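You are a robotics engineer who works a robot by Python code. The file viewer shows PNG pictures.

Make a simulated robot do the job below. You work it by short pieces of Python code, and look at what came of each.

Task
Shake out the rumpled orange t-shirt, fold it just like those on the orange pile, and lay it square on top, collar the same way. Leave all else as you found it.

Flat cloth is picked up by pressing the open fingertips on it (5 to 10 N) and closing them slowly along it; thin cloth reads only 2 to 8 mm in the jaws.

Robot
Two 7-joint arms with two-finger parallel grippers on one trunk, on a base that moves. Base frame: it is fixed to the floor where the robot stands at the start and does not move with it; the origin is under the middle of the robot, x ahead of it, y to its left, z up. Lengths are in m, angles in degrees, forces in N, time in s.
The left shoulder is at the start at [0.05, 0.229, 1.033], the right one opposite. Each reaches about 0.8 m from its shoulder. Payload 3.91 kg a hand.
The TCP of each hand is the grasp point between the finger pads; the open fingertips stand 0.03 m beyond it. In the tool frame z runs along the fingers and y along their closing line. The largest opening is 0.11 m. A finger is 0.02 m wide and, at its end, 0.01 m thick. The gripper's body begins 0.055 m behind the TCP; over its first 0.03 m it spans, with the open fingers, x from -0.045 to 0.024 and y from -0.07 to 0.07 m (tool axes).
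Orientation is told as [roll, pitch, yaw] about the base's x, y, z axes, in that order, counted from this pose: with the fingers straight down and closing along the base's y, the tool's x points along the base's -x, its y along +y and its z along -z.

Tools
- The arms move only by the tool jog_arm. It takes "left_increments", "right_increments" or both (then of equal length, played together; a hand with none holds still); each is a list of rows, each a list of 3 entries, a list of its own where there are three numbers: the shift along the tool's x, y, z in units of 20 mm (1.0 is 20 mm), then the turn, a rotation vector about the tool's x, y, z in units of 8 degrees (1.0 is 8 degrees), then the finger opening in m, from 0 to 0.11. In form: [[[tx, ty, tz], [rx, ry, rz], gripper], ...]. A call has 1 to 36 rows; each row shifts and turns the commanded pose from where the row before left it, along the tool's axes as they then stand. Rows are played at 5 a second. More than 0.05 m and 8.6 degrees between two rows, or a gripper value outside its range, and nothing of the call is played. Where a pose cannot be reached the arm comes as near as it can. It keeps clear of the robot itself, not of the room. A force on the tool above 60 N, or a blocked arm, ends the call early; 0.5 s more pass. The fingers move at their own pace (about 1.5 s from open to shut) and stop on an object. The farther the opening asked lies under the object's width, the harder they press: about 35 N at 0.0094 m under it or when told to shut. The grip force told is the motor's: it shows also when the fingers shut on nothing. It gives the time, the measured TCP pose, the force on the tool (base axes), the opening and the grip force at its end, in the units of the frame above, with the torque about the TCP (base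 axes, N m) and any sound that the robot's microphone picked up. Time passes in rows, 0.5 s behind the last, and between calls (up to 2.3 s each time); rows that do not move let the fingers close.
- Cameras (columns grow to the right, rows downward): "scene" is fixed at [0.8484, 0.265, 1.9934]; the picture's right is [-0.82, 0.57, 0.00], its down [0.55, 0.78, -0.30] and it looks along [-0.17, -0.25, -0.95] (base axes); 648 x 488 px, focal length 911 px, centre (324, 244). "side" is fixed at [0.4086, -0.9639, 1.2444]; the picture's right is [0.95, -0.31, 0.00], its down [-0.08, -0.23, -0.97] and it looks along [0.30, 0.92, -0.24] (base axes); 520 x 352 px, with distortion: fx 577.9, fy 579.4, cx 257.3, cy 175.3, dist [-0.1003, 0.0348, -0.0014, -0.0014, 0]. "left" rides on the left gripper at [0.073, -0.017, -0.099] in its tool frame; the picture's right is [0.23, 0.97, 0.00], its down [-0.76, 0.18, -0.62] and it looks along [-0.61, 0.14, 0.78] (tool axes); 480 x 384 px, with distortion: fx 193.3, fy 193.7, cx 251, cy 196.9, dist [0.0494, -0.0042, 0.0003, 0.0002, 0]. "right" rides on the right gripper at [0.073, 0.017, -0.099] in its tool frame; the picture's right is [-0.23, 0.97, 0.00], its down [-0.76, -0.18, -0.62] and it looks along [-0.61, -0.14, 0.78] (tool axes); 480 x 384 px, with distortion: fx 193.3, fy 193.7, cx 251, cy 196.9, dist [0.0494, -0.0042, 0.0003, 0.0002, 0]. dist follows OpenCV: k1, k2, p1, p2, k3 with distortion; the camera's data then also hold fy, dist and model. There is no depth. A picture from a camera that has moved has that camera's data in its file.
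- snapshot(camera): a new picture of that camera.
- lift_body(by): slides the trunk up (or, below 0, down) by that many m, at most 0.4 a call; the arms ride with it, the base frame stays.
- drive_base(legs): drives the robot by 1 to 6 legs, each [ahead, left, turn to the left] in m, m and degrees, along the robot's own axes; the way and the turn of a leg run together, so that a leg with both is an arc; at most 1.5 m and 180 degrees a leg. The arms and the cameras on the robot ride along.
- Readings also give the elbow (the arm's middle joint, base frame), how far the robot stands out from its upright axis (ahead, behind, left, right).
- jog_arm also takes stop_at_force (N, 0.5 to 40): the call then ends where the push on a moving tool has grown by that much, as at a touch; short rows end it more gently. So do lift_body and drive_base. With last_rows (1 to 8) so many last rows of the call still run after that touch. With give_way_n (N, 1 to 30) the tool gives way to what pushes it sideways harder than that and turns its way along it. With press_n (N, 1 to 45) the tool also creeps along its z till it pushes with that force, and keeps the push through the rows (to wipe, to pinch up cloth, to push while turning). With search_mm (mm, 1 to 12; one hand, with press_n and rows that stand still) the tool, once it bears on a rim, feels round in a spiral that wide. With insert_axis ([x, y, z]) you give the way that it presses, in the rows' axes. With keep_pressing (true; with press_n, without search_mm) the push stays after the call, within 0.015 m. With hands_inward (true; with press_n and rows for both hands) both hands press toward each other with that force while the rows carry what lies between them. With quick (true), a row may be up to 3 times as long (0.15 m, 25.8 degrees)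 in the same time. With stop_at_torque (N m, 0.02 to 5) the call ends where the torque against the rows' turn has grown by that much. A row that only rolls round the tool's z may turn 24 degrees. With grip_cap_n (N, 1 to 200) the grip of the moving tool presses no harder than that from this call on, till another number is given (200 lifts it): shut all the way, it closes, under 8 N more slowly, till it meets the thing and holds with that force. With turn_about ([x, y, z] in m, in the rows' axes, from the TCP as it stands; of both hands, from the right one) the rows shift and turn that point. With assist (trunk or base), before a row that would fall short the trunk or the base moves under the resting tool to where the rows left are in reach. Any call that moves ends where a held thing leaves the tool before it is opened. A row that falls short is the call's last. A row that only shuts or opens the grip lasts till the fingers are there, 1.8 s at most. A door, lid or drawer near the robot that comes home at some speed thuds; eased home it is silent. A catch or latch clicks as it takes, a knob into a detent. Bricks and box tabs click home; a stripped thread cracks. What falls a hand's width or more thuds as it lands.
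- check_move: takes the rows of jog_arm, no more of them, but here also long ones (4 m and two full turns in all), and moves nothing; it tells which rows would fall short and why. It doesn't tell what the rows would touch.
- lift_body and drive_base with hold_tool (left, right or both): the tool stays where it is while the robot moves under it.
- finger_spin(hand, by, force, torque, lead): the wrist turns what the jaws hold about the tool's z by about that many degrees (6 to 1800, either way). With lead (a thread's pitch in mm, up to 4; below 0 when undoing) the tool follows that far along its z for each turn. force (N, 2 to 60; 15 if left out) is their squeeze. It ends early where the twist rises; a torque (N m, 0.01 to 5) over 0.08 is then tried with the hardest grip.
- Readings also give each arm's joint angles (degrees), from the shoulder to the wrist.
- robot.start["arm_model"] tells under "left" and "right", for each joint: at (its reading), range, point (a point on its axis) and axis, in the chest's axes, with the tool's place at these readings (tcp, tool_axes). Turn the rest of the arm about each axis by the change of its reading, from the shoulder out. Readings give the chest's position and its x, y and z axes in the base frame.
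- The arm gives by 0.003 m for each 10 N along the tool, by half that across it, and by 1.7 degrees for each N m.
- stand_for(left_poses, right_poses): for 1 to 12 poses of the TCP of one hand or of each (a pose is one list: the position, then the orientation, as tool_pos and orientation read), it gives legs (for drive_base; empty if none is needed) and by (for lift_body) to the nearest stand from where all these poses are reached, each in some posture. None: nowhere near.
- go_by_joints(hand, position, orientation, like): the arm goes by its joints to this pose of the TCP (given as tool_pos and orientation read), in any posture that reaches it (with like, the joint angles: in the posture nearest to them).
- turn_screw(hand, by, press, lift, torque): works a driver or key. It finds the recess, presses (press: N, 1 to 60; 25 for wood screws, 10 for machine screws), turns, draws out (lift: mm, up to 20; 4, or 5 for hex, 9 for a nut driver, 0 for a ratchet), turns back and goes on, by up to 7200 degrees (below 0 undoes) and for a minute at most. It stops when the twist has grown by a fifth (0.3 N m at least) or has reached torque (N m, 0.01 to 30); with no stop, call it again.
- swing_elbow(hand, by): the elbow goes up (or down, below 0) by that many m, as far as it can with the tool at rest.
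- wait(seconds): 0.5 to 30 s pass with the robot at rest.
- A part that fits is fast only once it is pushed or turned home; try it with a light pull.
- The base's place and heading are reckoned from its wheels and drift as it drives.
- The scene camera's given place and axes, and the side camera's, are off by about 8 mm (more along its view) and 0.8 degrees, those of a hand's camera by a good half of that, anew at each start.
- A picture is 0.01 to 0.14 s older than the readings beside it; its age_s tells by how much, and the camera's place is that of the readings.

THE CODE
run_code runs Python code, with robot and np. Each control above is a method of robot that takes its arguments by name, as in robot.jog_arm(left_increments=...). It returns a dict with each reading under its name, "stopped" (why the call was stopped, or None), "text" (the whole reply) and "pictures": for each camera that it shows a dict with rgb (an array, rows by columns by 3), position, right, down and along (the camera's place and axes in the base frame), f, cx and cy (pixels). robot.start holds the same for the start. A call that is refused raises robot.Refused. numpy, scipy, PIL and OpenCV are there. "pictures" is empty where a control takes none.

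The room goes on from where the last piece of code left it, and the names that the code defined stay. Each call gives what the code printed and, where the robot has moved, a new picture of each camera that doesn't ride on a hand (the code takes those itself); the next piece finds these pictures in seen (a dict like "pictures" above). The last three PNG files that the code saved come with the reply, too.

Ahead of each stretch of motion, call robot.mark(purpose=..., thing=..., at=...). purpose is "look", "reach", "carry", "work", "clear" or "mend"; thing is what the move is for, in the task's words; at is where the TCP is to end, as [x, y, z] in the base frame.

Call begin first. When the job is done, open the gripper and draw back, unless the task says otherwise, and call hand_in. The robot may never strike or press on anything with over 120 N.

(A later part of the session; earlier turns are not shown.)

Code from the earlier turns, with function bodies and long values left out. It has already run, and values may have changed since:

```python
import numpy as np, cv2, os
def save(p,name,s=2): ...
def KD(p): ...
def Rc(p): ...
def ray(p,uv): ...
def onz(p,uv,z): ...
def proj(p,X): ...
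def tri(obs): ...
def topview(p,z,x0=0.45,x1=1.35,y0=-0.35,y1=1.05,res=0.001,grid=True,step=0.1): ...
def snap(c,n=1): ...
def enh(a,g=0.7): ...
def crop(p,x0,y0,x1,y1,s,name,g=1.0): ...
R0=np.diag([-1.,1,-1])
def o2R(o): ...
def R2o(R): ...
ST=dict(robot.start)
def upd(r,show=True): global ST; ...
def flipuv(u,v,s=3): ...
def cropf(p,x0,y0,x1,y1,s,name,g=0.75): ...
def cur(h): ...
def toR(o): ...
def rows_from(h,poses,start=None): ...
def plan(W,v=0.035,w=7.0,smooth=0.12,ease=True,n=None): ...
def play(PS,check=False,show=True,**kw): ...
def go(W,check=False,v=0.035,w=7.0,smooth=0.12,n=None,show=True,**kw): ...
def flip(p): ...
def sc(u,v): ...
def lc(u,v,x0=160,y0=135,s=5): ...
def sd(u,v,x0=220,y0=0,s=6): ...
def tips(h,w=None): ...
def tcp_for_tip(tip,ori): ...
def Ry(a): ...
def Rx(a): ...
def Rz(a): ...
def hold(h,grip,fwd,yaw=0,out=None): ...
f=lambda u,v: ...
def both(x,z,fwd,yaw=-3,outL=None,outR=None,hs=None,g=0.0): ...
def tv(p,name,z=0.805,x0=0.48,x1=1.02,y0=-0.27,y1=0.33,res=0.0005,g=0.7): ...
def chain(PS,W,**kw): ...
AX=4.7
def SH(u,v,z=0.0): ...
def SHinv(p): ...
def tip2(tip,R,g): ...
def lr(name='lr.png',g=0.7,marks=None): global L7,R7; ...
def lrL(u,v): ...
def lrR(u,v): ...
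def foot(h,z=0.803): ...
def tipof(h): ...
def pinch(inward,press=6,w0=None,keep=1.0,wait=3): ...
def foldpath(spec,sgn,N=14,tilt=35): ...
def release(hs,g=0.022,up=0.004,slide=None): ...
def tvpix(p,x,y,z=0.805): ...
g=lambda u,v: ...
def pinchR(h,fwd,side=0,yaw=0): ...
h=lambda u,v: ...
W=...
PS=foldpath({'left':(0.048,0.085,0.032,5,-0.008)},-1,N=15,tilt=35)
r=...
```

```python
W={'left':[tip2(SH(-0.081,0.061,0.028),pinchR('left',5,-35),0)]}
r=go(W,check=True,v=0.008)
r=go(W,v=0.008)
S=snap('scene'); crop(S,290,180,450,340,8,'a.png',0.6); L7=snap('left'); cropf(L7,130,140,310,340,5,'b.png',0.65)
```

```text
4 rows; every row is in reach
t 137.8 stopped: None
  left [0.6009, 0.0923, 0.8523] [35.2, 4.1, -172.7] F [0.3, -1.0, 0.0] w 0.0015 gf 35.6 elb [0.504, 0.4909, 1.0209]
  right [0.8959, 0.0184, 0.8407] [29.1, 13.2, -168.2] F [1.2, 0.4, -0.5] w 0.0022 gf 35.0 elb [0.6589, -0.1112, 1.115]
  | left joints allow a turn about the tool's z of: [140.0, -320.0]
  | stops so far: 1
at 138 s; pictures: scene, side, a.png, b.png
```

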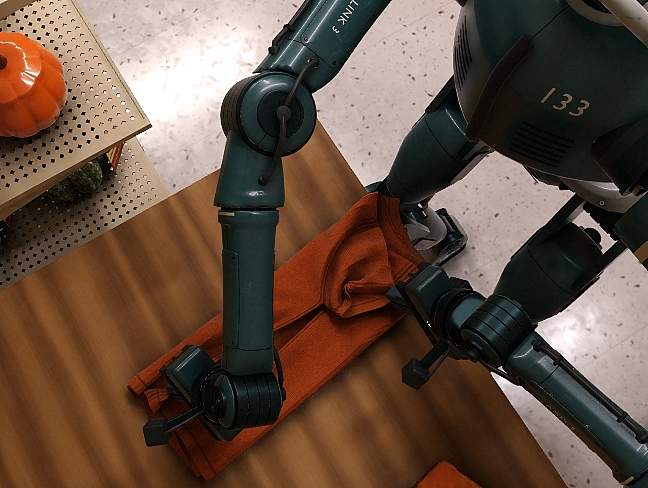

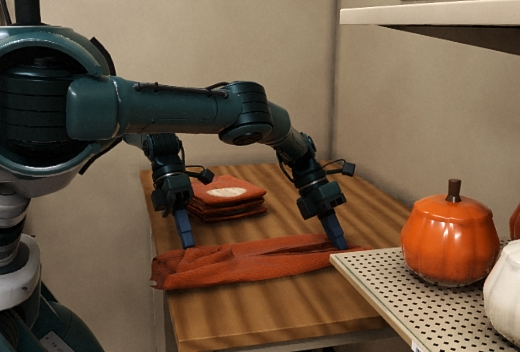

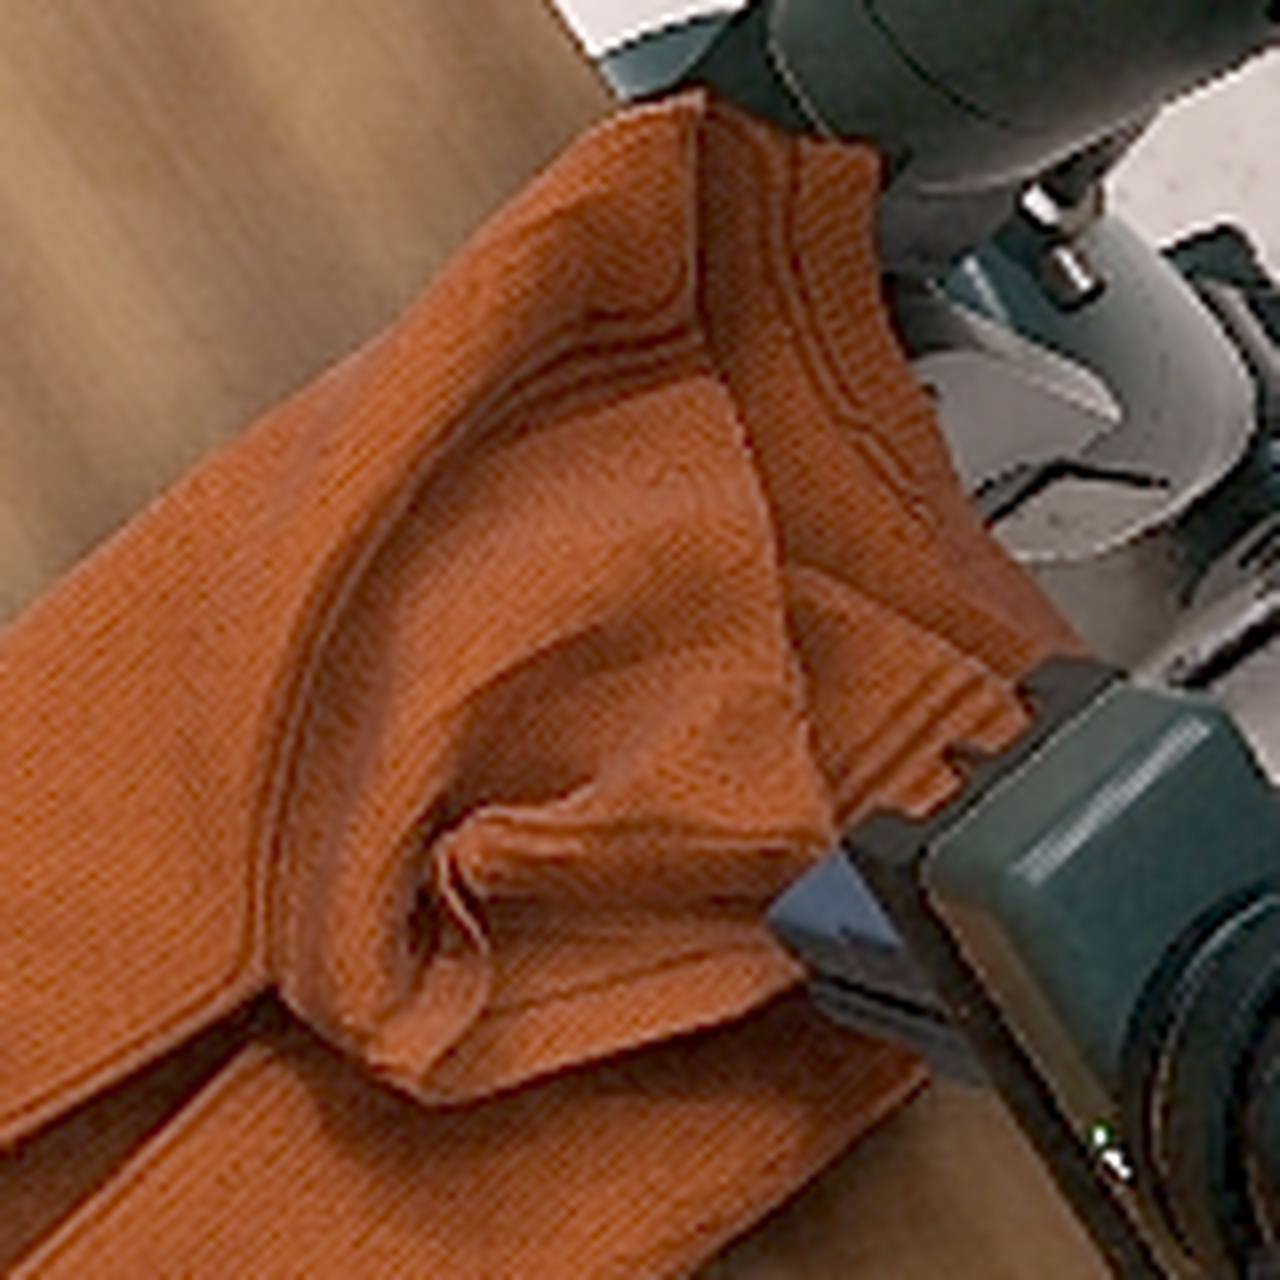

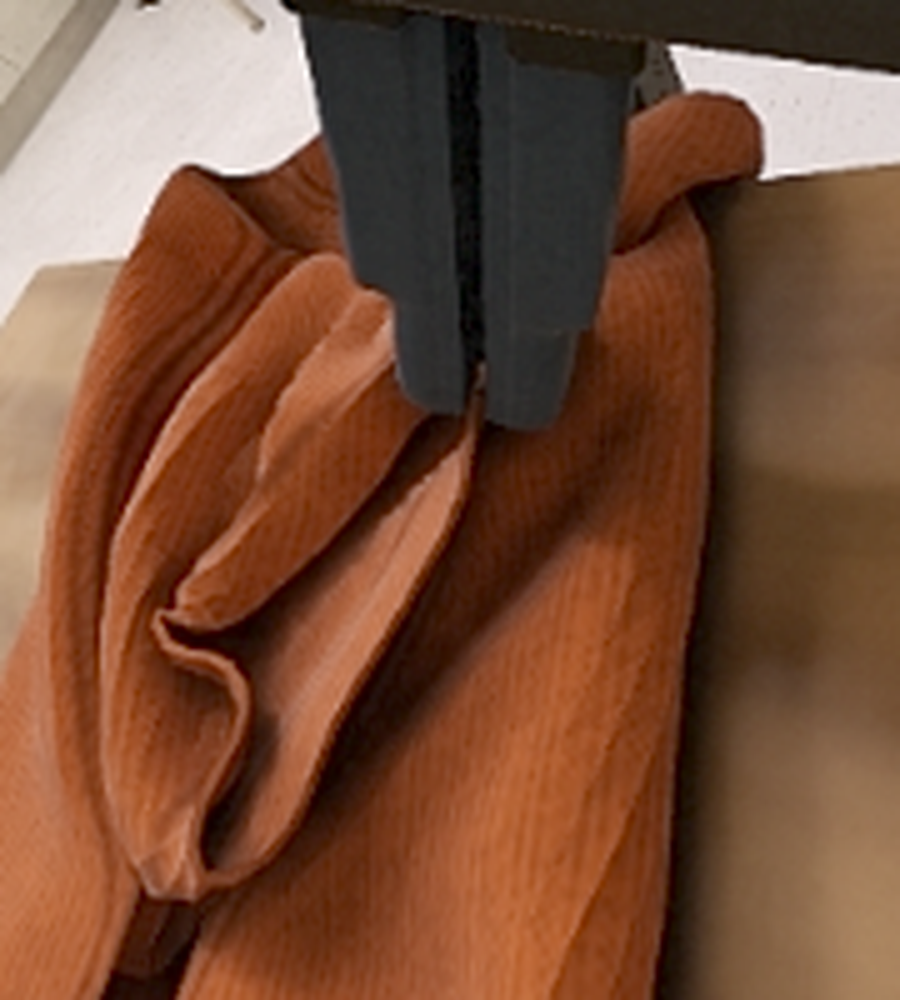

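```python
u,v,z=SHinv(tipof('right'))
PS={'right':[tip2(SH(u,v,z),pinchR('right',15,-28),0.0)]*2+[tip2(SH(u,v+dv,z+dz),pinchR('right',15,-a),0.022) for dv,dz,a in[(0,0.003,28),(0,0.005,28),(0.005,0.008,26),(0.014,0.015,22),(0.025,0.028,17)]],
    'left':[tip2(SH(-0.077,0.056,0.028),pinchR('left',5,-35),0.0),tip2(SH(-0.074,0.052,0.027),pinchR('left',5,-35),0.0)]+[tip2(SH(-0.074,0.052+dv,0.027+dz),pinchR('left',5,-35),0.02) for dv,dz in[(0,0.002),(0,0.004),(0.005,0.007),(0.015,0.015),(0.028,0.029)]]}
PS=chain(PS,{'left':[tip2([0.625,0.11,0.885],Rz(-160)@Rx(15)@R0,0.026),tip2([0.65,0.13,0.90],Rz(-130)@R0,0.026)],
             'right':[tip2([0.90,0.02,0.87],pinchR('right',12,-8,15),0.03),tip2([0.88,-0.09,0.92],pinchR('right',8,0,50),0.04)]})
r=play(PS,check=True)
if 'every row' in r['text']:
    robot.mark(purpose='clear',thing="t-shirt's right flap",at=[0.65,0.13,0.93])
    r=play(PS)
    S=snap('scene',2); tv(S,'a.png'); L8=snap('left'); cropf(L8,120,130,400,384,4,'b.png',0.7)
    D=snap('side',2); crop(D,135,205,365,335,6,'c.png',0.65)
```

```text
18 rows; every row is in reach
t 141.9 stopped: None
  left [0.65, 0.1297, 0.9299] [-0.2, -0.2, -129.7] F [-0.2, -0.4, -0.2] w 0.0255 gf 0.2 elb [0.6078, 0.423, 1.0671]
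  right [0.8776, -0.0935, 0.9501] [-0.1, 8.2, -125.1] F [-0.3, 0.2, -0.2] w 0.0392 gf 0.0 elb [0.6549, -0.33, 1.1792]
  | left joints allow a turn about the tool's z of: [130.0, -220.0]
  | right joints allow a turn about the tool's z of: [180.0, -160.0]
  | stops so far: 1
at 142 s; pictures: scene, side, a.png, b.png, c.png
```

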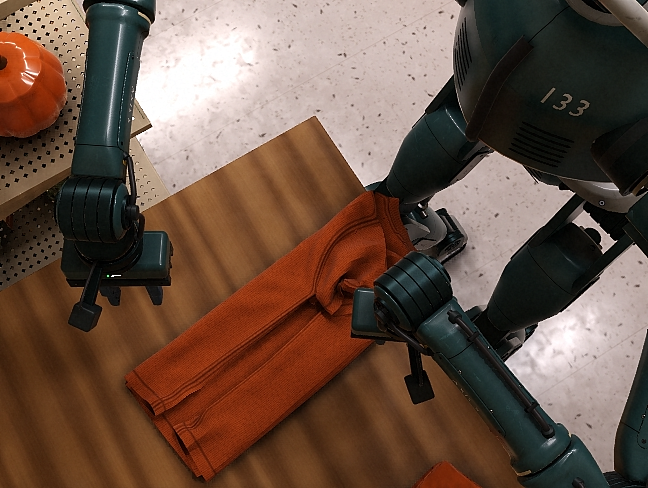

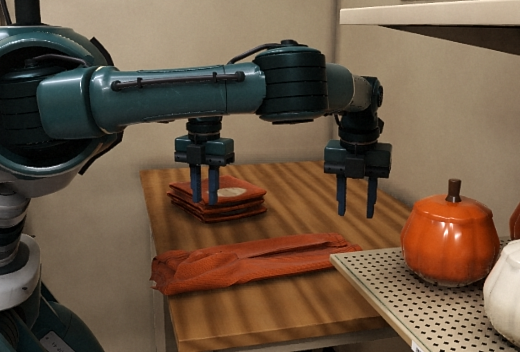

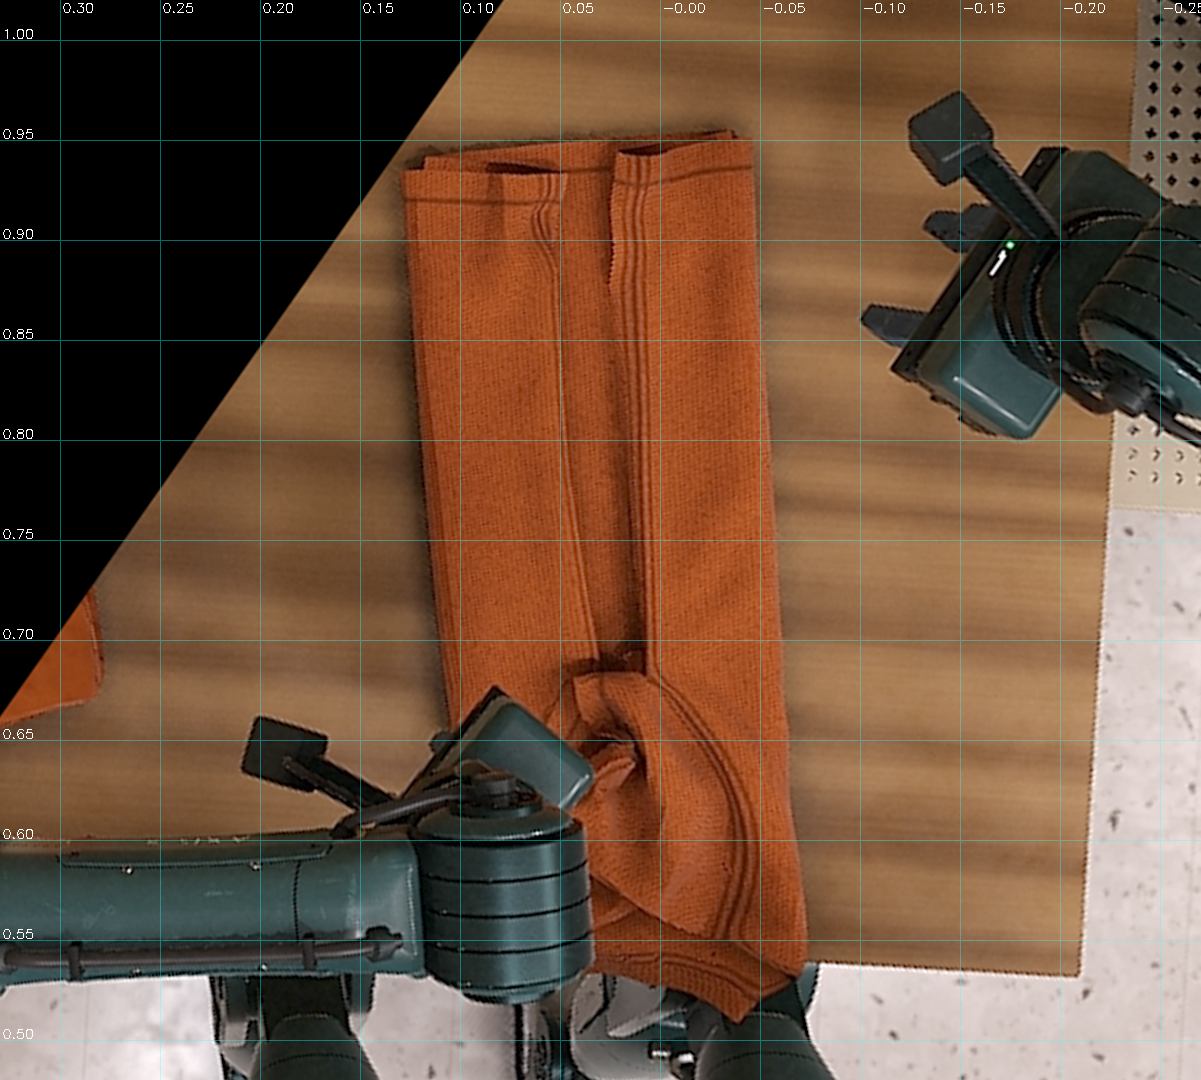

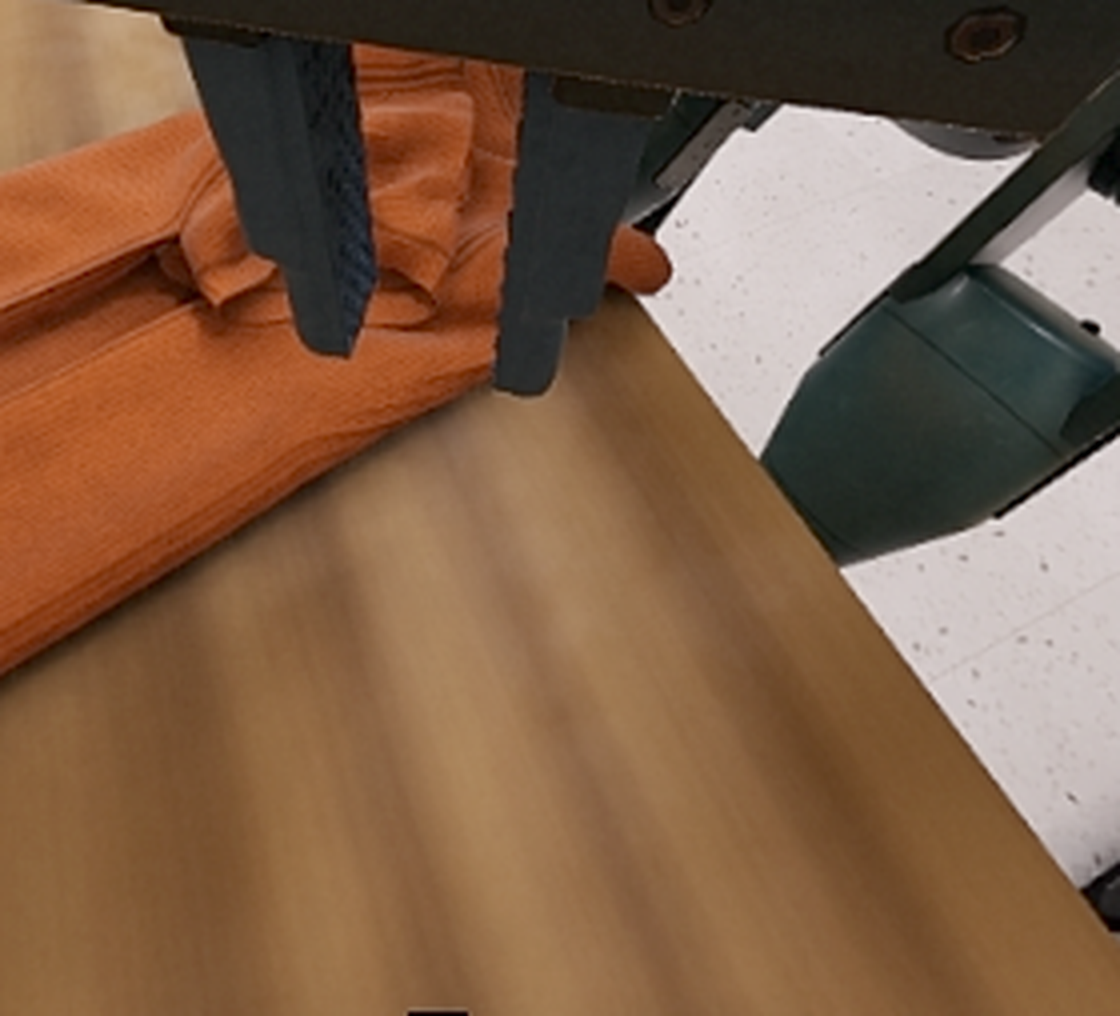

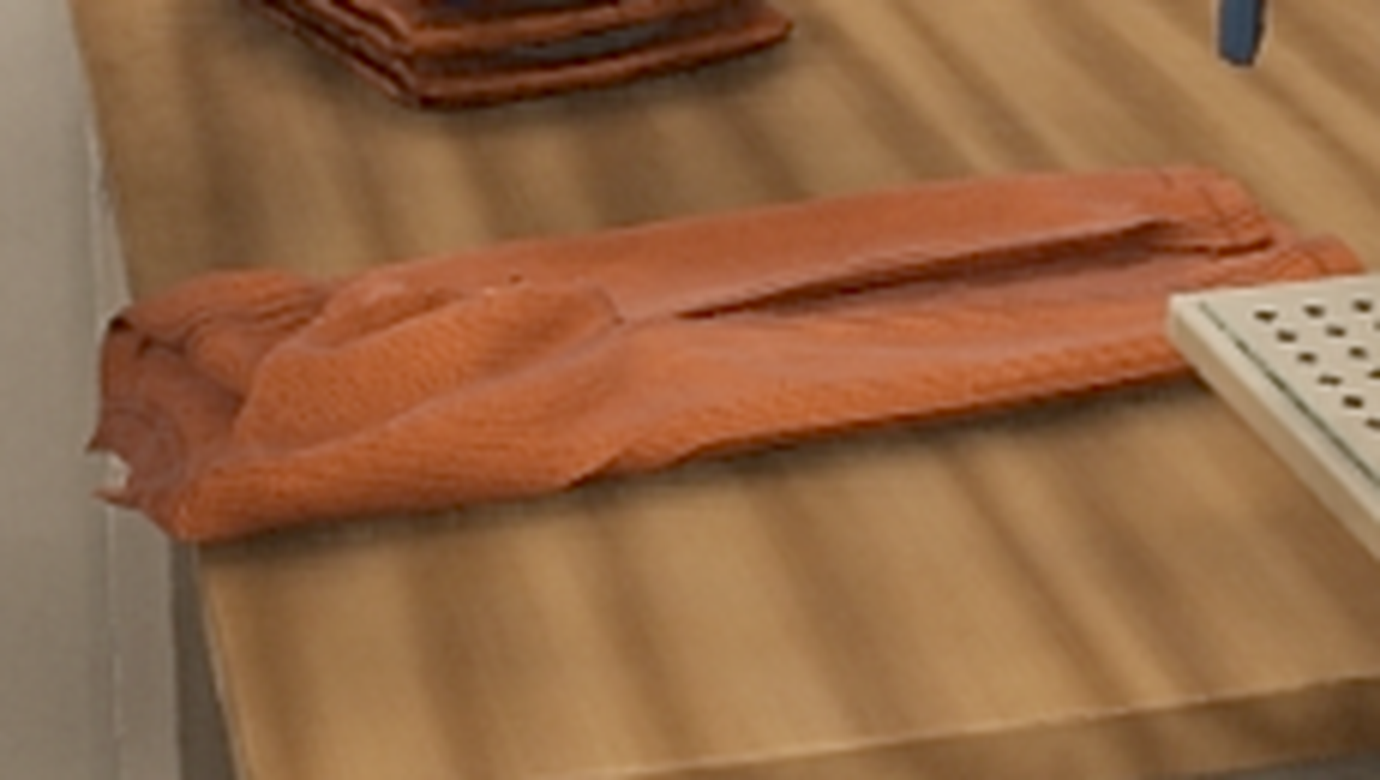

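```python
for uv,y in[((540,290),0.005),((400,285),0.04),((230,272),0.075)]:
    o,d=ray(D,g(*uv)); print(o+d*(y-o[1])/d[1])
robot.mark(purpose='mend',thing='pleat in the right sleeve',at=[0.645,0.025,0.85])
RL=Rz(-130)@R0
W={'left':[tip2([0.642,0.027,0.858],RL,0.024)]}
r=go(W,check=True)
r=go(W)
lr(marks={'left':foot('left',0.825)})
```

```text
[0.6588 0.005  0.8458]
[0.6224 0.04   0.8385]
[0.5744 0.075  0.8355]
5 rows; every row is in reach
t 143.6 stopped: None
  left [0.642, 0.0271, 0.8878] [-0.1, -0.1, -130.3] F [0.0, -0.6, -0.3] w 0.0255 gf 0.0 elb [0.6448, 0.3251, 1.0349]
  right [0.8776, -0.0936, 0.9498] [-0.1, 8.2, -125.2] F [-0.2, 0.1, -0.1] w 0.0392 gf 0.1 elb [0.6549, -0.33, 1.1792]
  | left joints allow a turn about the tool's z of: [140.0, -210.0]
  | stops so far: 1
at 144 s; pictures: scene, side, lr.png
```

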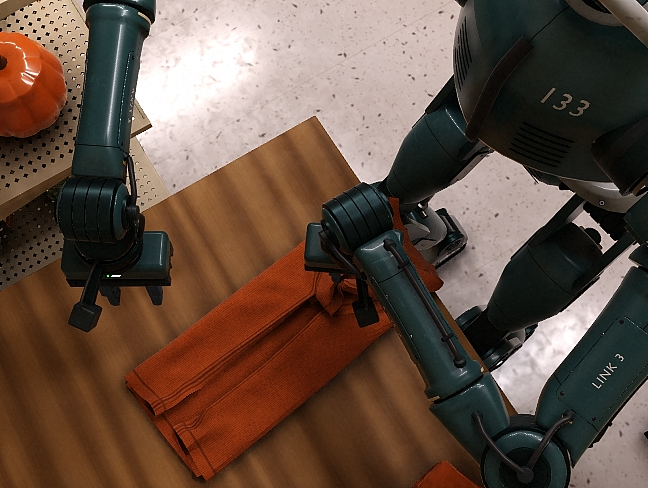

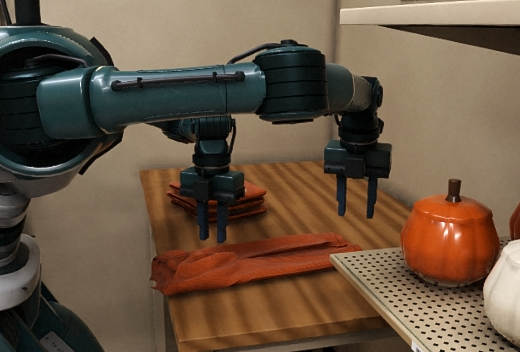

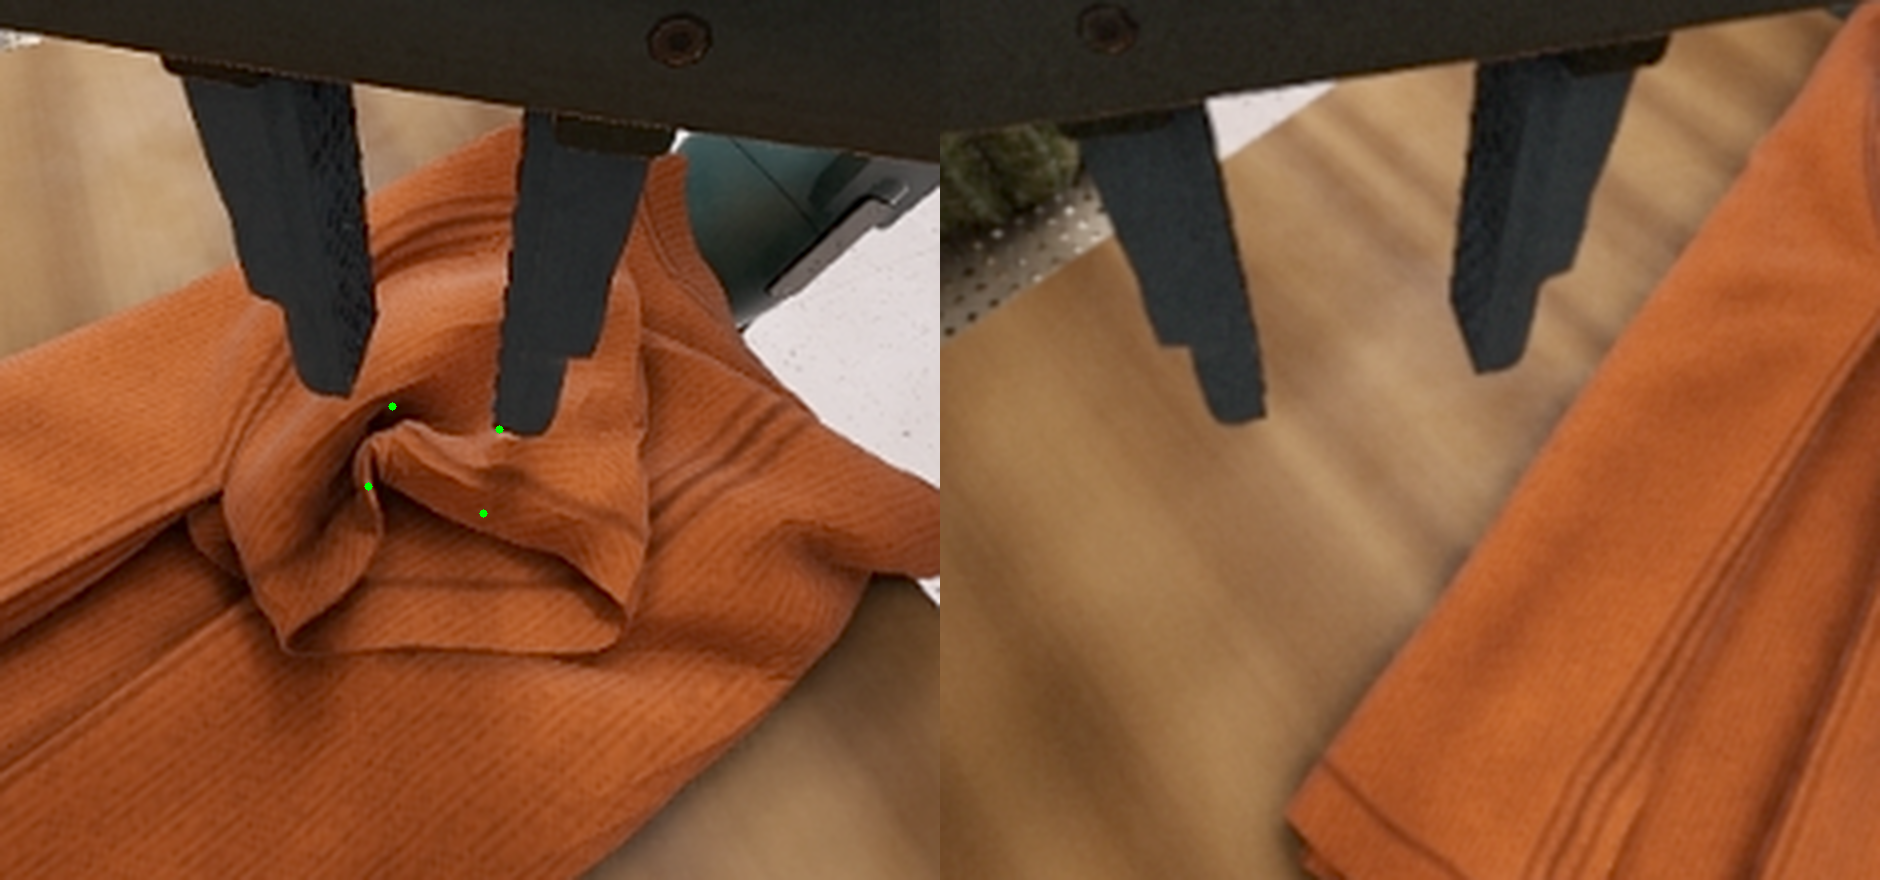

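```python
K,e=tri([(L7,lrL(378,447)),(S,tvpix(S,0.646,0.013))]); print(K,e)
print('cuff ends',tri([(L7,lrL(287,645)),(S,tvpix(S,0.68,0.043))]),onz(L7,lrL(622,620),0.822),onz(L7,lrL(450,655),0.82))
```

```text
[0.65   0.0163 0.8195] [0.0015, 0.0015]
cuff ends (array([0.684 , 0.0485, 0.8302]), [0.0009, 0.0009]) [0.624  0.0731 0.822 ] [0.6571 0.0628 0.82  ]
at 144 s; pictures: none, as the robot has not moved
```

```python
W={'left':[tip2([0.651,0.021,0.842],RL,0.022),tip2([0.651,0.021,0.820],RL,0.022)]}
PS=plan(W,v=0.012); p,R,_=PS['left'][-1]
PS['left']+=[(p,R,0.0)]*4
r=play(PS)
lr()
```

```text
t 150.5 stopped: None
  left [0.6511, 0.0208, 0.8503] [0.3, 0.1, -129.8] F [0.1, -0.5, -0.2] w 0.003 gf 14.7 elb [0.639, 0.3211, 1.0199]
  right [0.8776, -0.0937, 0.9498] [-0.1, 8.2, -125.2] F [-0.3, 0.2, -0.1] w 0.0392 gf 0.1 elb [0.6549, -0.33, 1.1792]
  | left joints allow a turn about the tool's z of: [140.0, -220.0]
  | stops so far: 1
at 151 s; pictures: scene, side, lr.png
```

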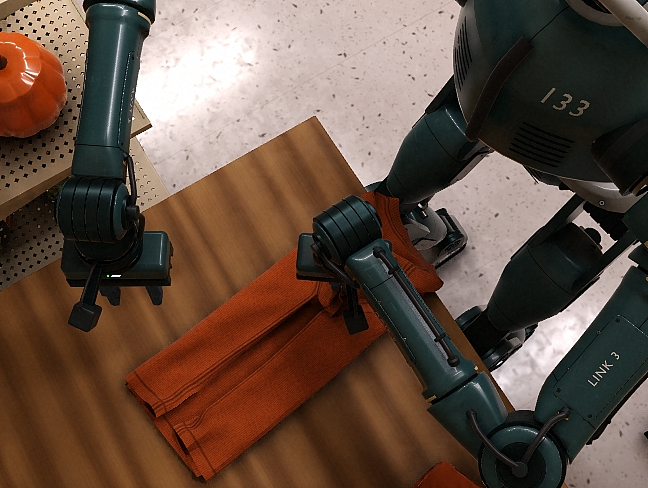

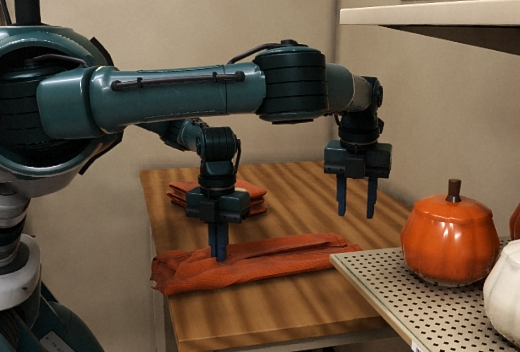

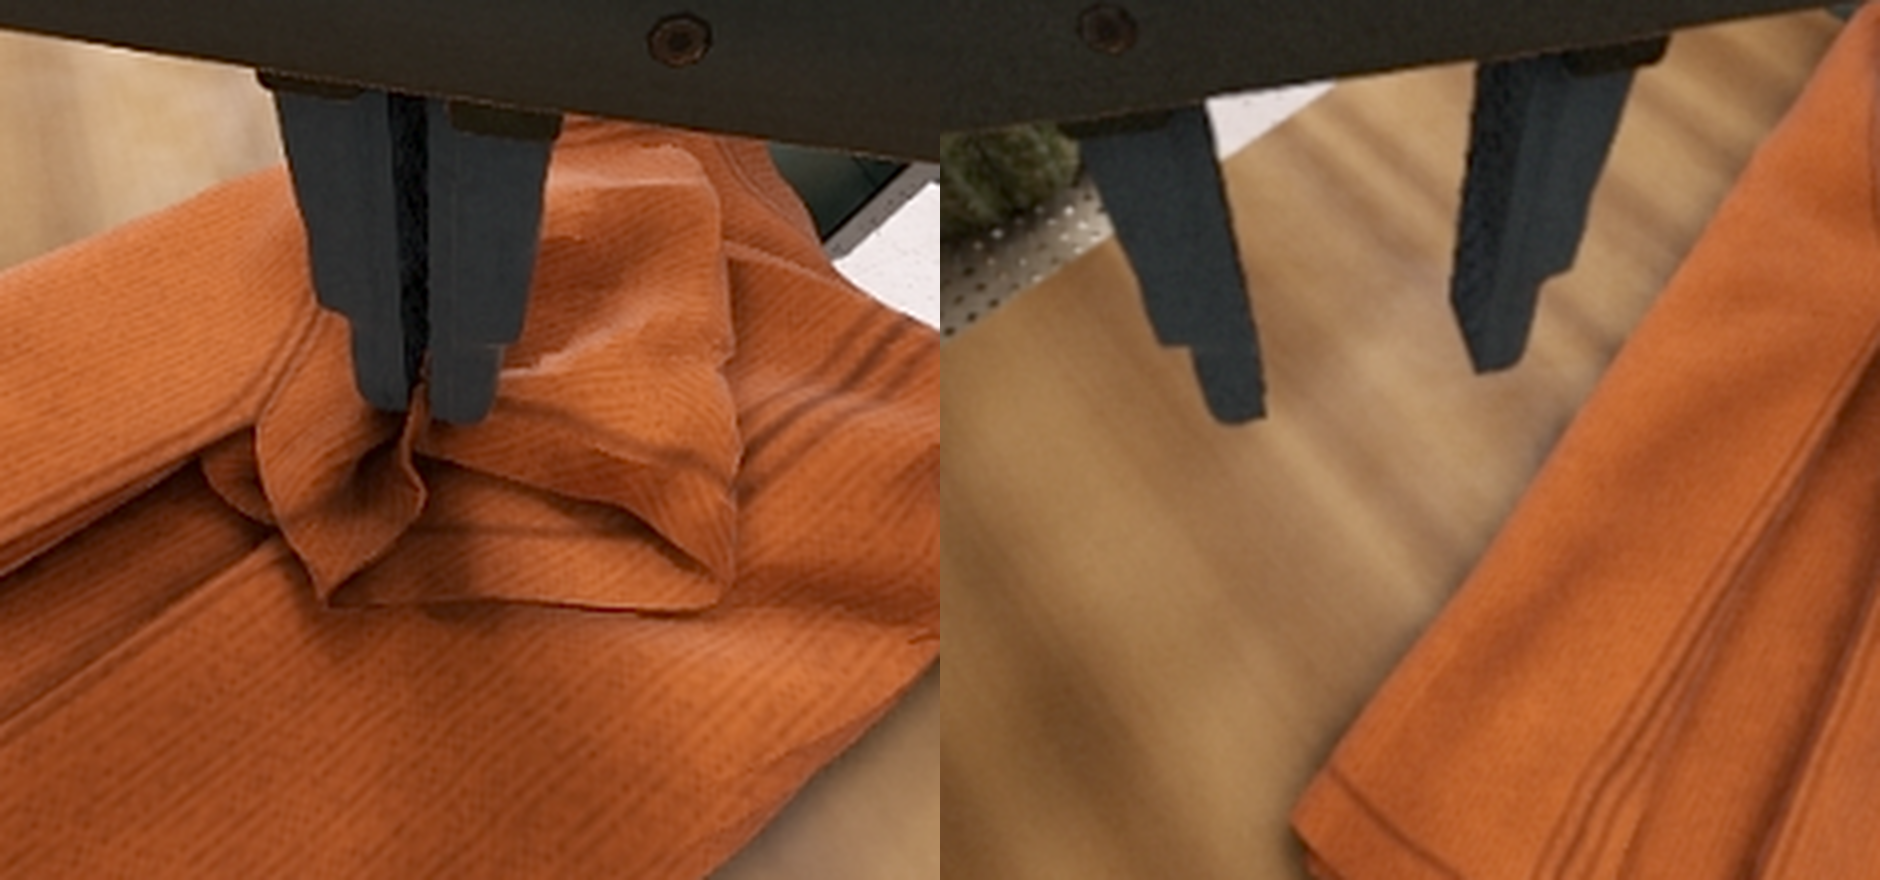

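```python
PS=plan({'left':[tip2([0.659,0.037,0.829],RL,0),tip2([0.664,0.049,0.826],RL,0)]},v=0.009)
p,R,_=PS['left'][-1]; e=np.array([0,0,1.])
PS['left']+=[(p,R,0.022),(p,R,0.022),(p+e*0.004,R,0.022),(p+e*0.018,R,0.022),(p+e*0.035,R,0.026)]
r=play(PS)
def hemR(h,fwd,out=12):
    if h=='left': return Rz(AX)@Ry(-fwd)@o2R([0,-out,-90])
    return Rz(AX)@Ry(-fwd)@o2R([0,-out,90])
print(hemR('left',0)[:,2],hemR('right',0)[:,2],hemR('left',0)[:,0],hemR('right',0)[:,0])
W={'left':[tip2([0.78,0.10,0.89],Rz(-105)@R0,0.036),tip2(SH(0.25,0.056,0.045),hemR('left',0),0.04)],
   'right':[tip2([0.89,-0.09,0.90],Rz(-195)@R0,0.04),tip2(SH(0.25,-0.056,0.045),hemR('right',0),0.04)]}
r=go(W,check=True,w=8.3)
S=snap('scene',1)
```

```text
t 153.5 stopped: None
  left [0.6644, 0.0494, 0.8914] [-0.2, -0.1, -129.8] F [0.1, -0.6, -0.4] w 0.0259 gf 0.1 elb [0.64, 0.3459, 1.0419]
  right [0.8776, -0.0937, 0.9498] [-0.1, 8.2, -125.2] F [-0.3, 0.2, -0.2] w 0.0392 gf 0.1 elb [0.6549, -0.33, 1.1792]
  | left joints allow a turn about the tool's z of: [130.0, -220.0]
  | stops so far: 1
[ 0.017  -0.2072 -0.9781] [-0.017   0.2072 -0.9781] [-0.0801  0.9749 -0.2079] [ 0.0801 -0.9749 -0.2079]
19 rows; every row is in reach
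at 154 s; pictures: scene, side
```

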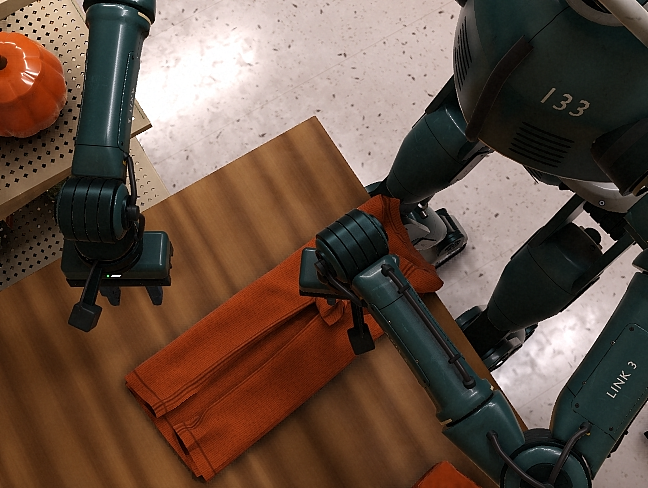

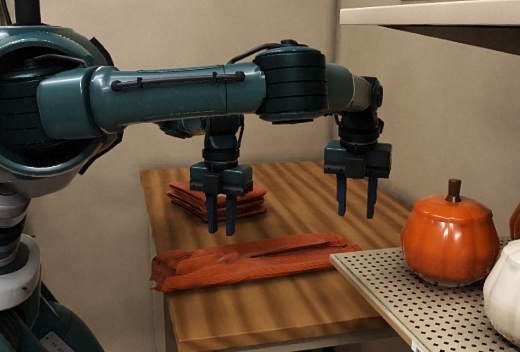

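```python
robot.mark(purpose='reach',thing="t-shirt's hem, both corners",at=SH(0.25,0.056,0.035).tolist())
r=go(W,w=8.3); print(ST['left_joint angles'],ST['right_joint angles'])
S=snap('scene',2); tv(S,'a.png')
lr(marks={h:foot(h,0.806) for h in('left','right')})
```

```text
t 158.0 stopped: None
  left [0.934, 0.1029, 0.8749] [0.1, -11.9, -85.9] F [-0.1, -0.2, -0.6] w 0.0385 gf 0.0 elb [0.664, 0.281, 1.0651]
  right [0.9435, -0.0202, 0.8737] [0.2, -11.8, 94.7] F [-0.9, -0.2, 0.5] w 0.0392 gf 0.0 elb [0.6739, -0.172, 1.1119]
  | left joints allow a turn about the tool's z of: [110.0, -230.0]
  | right joints allow a turn about the tool's z of: [60.0, -280.0]
  | stops so far: 1
[72.5, 10.1, -67.4, 44.7, 74.0, -83.9, -55.4] [83.6, -4.2, -103.4, 22.2, -69.0, 75.3, 109.0]
at 158 s; pictures: scene, side, a.png, lr.png
```

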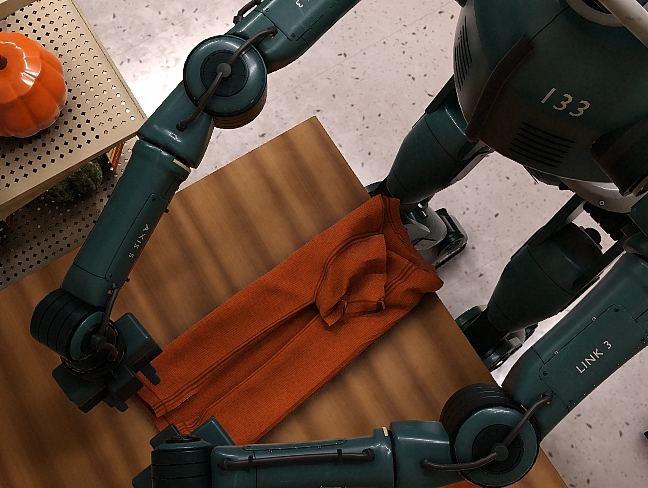

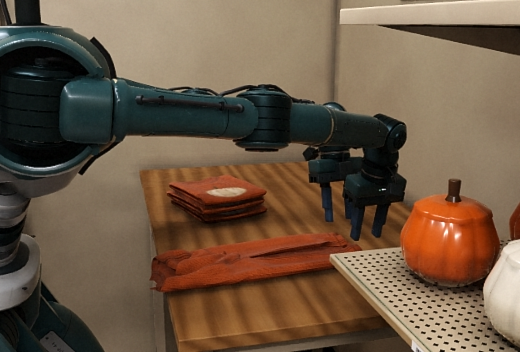

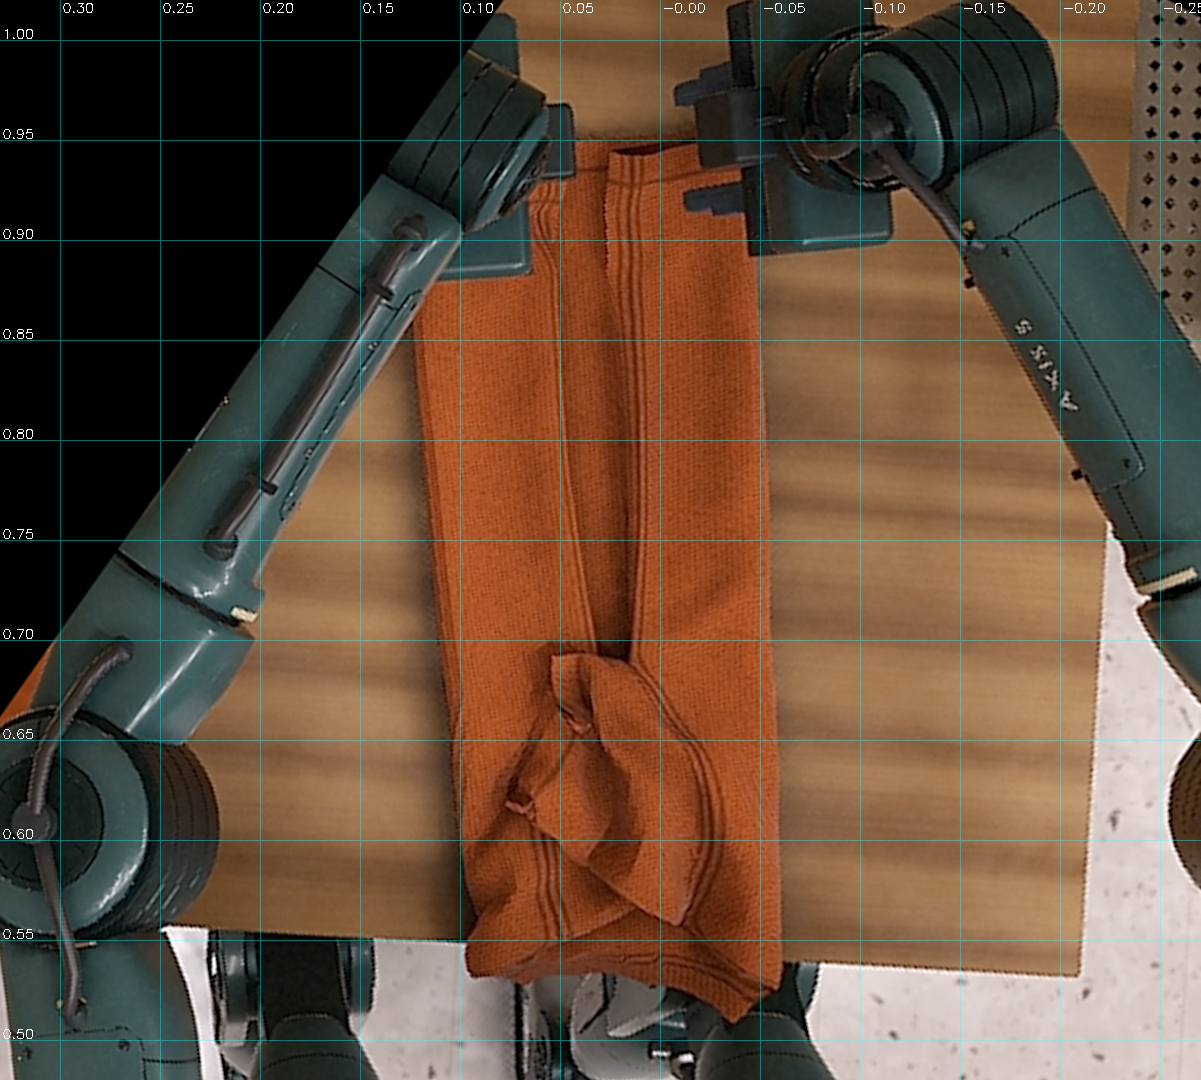

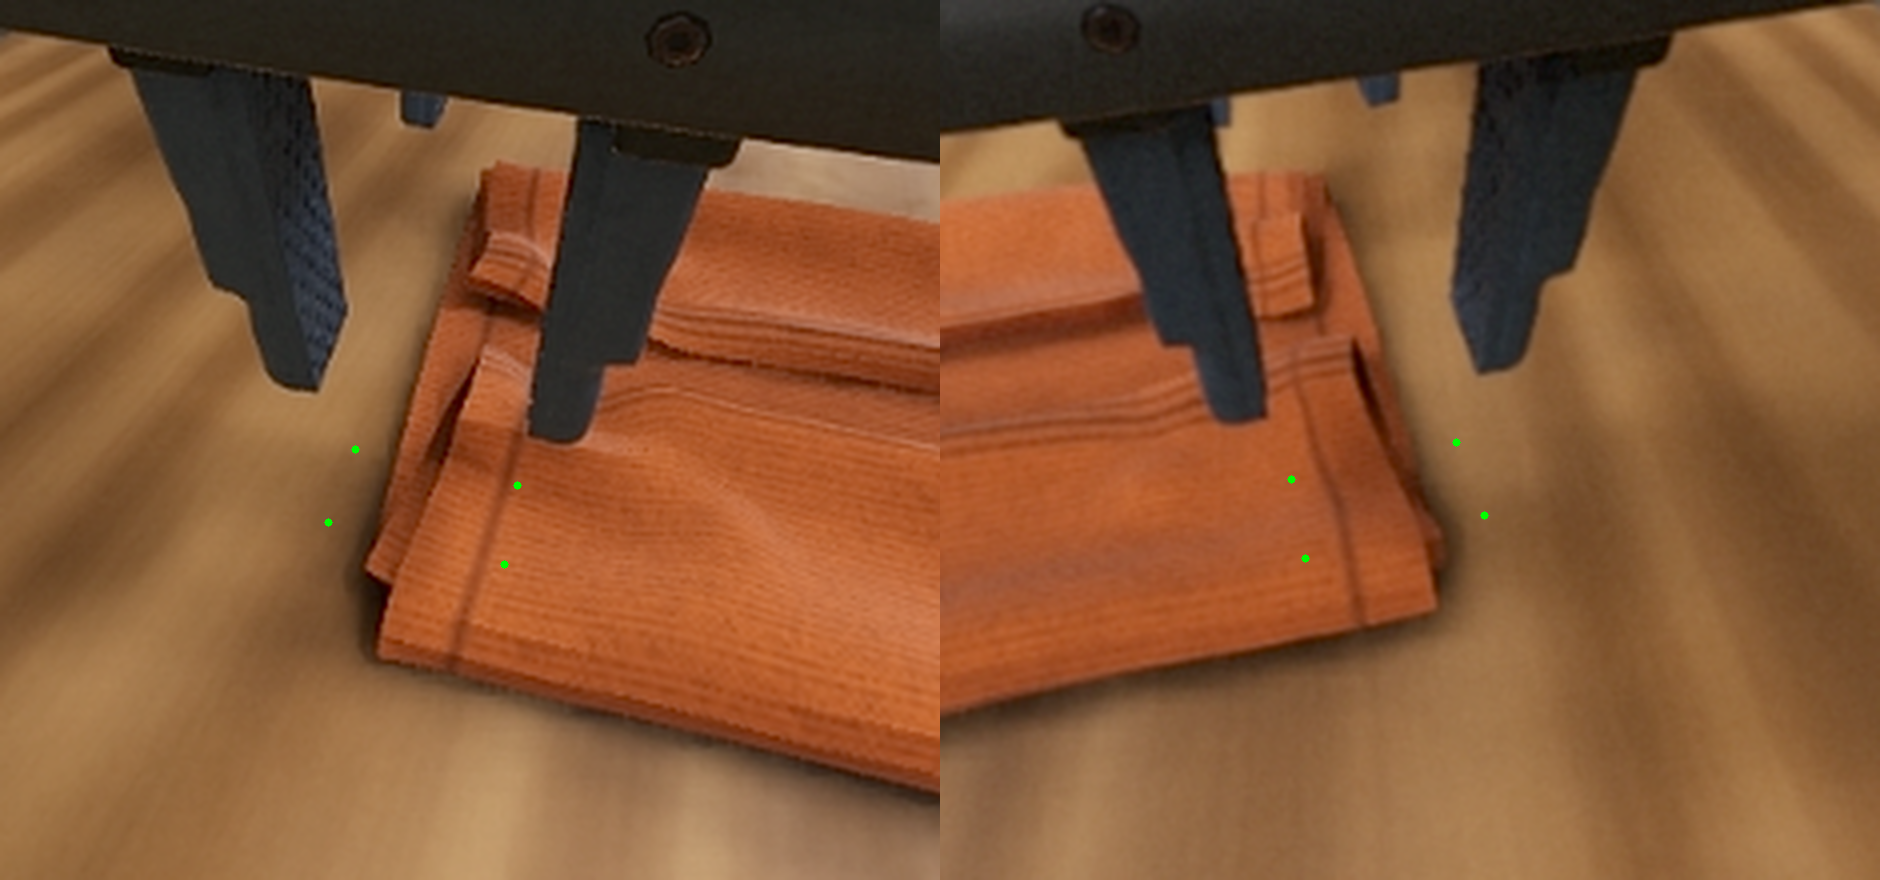

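```python
W={'left':[tip2(SH(0.2465,0.058,0.022),hemR('left',0),0.04),tip2(SH(0.2465,0.058,0.009),hemR('left',0),0.04)],
   'right':[tip2(SH(0.2465,-0.058,0.022),hemR('right',0),0.04),tip2(SH(0.2465,-0.058,0.009),hemR('right',0),0.04)]}
r=go(W,check=True,v=0.012)
if 'every row' in r['text']:
    r=go(W,v=0.012); lr()
```

```text
5 rows; every row is in reach
t 159.4 stopped: None
  left [0.9309, 0.1056, 0.8381] [0.1, -11.9, -84.9] F [-0.1, -0.4, -0.1] w 0.0385 gf 0.1 elb [0.6589, 0.278, 1.048]
  right [0.9412, -0.0226, 0.8381] [-0.1, -12.1, 94.8] F [-0.6, 0.0, 0.3] w 0.0392 gf 0.0 elb [0.669, -0.1621, 1.091]
  | left joints allow a turn about the tool's z of: [110.0, -230.0]
  | right joints allow a turn about the tool's z of: [60.0, -280.0]
  | stops so far: 1
at 159 s; pictures: scene, side, lr.png
```

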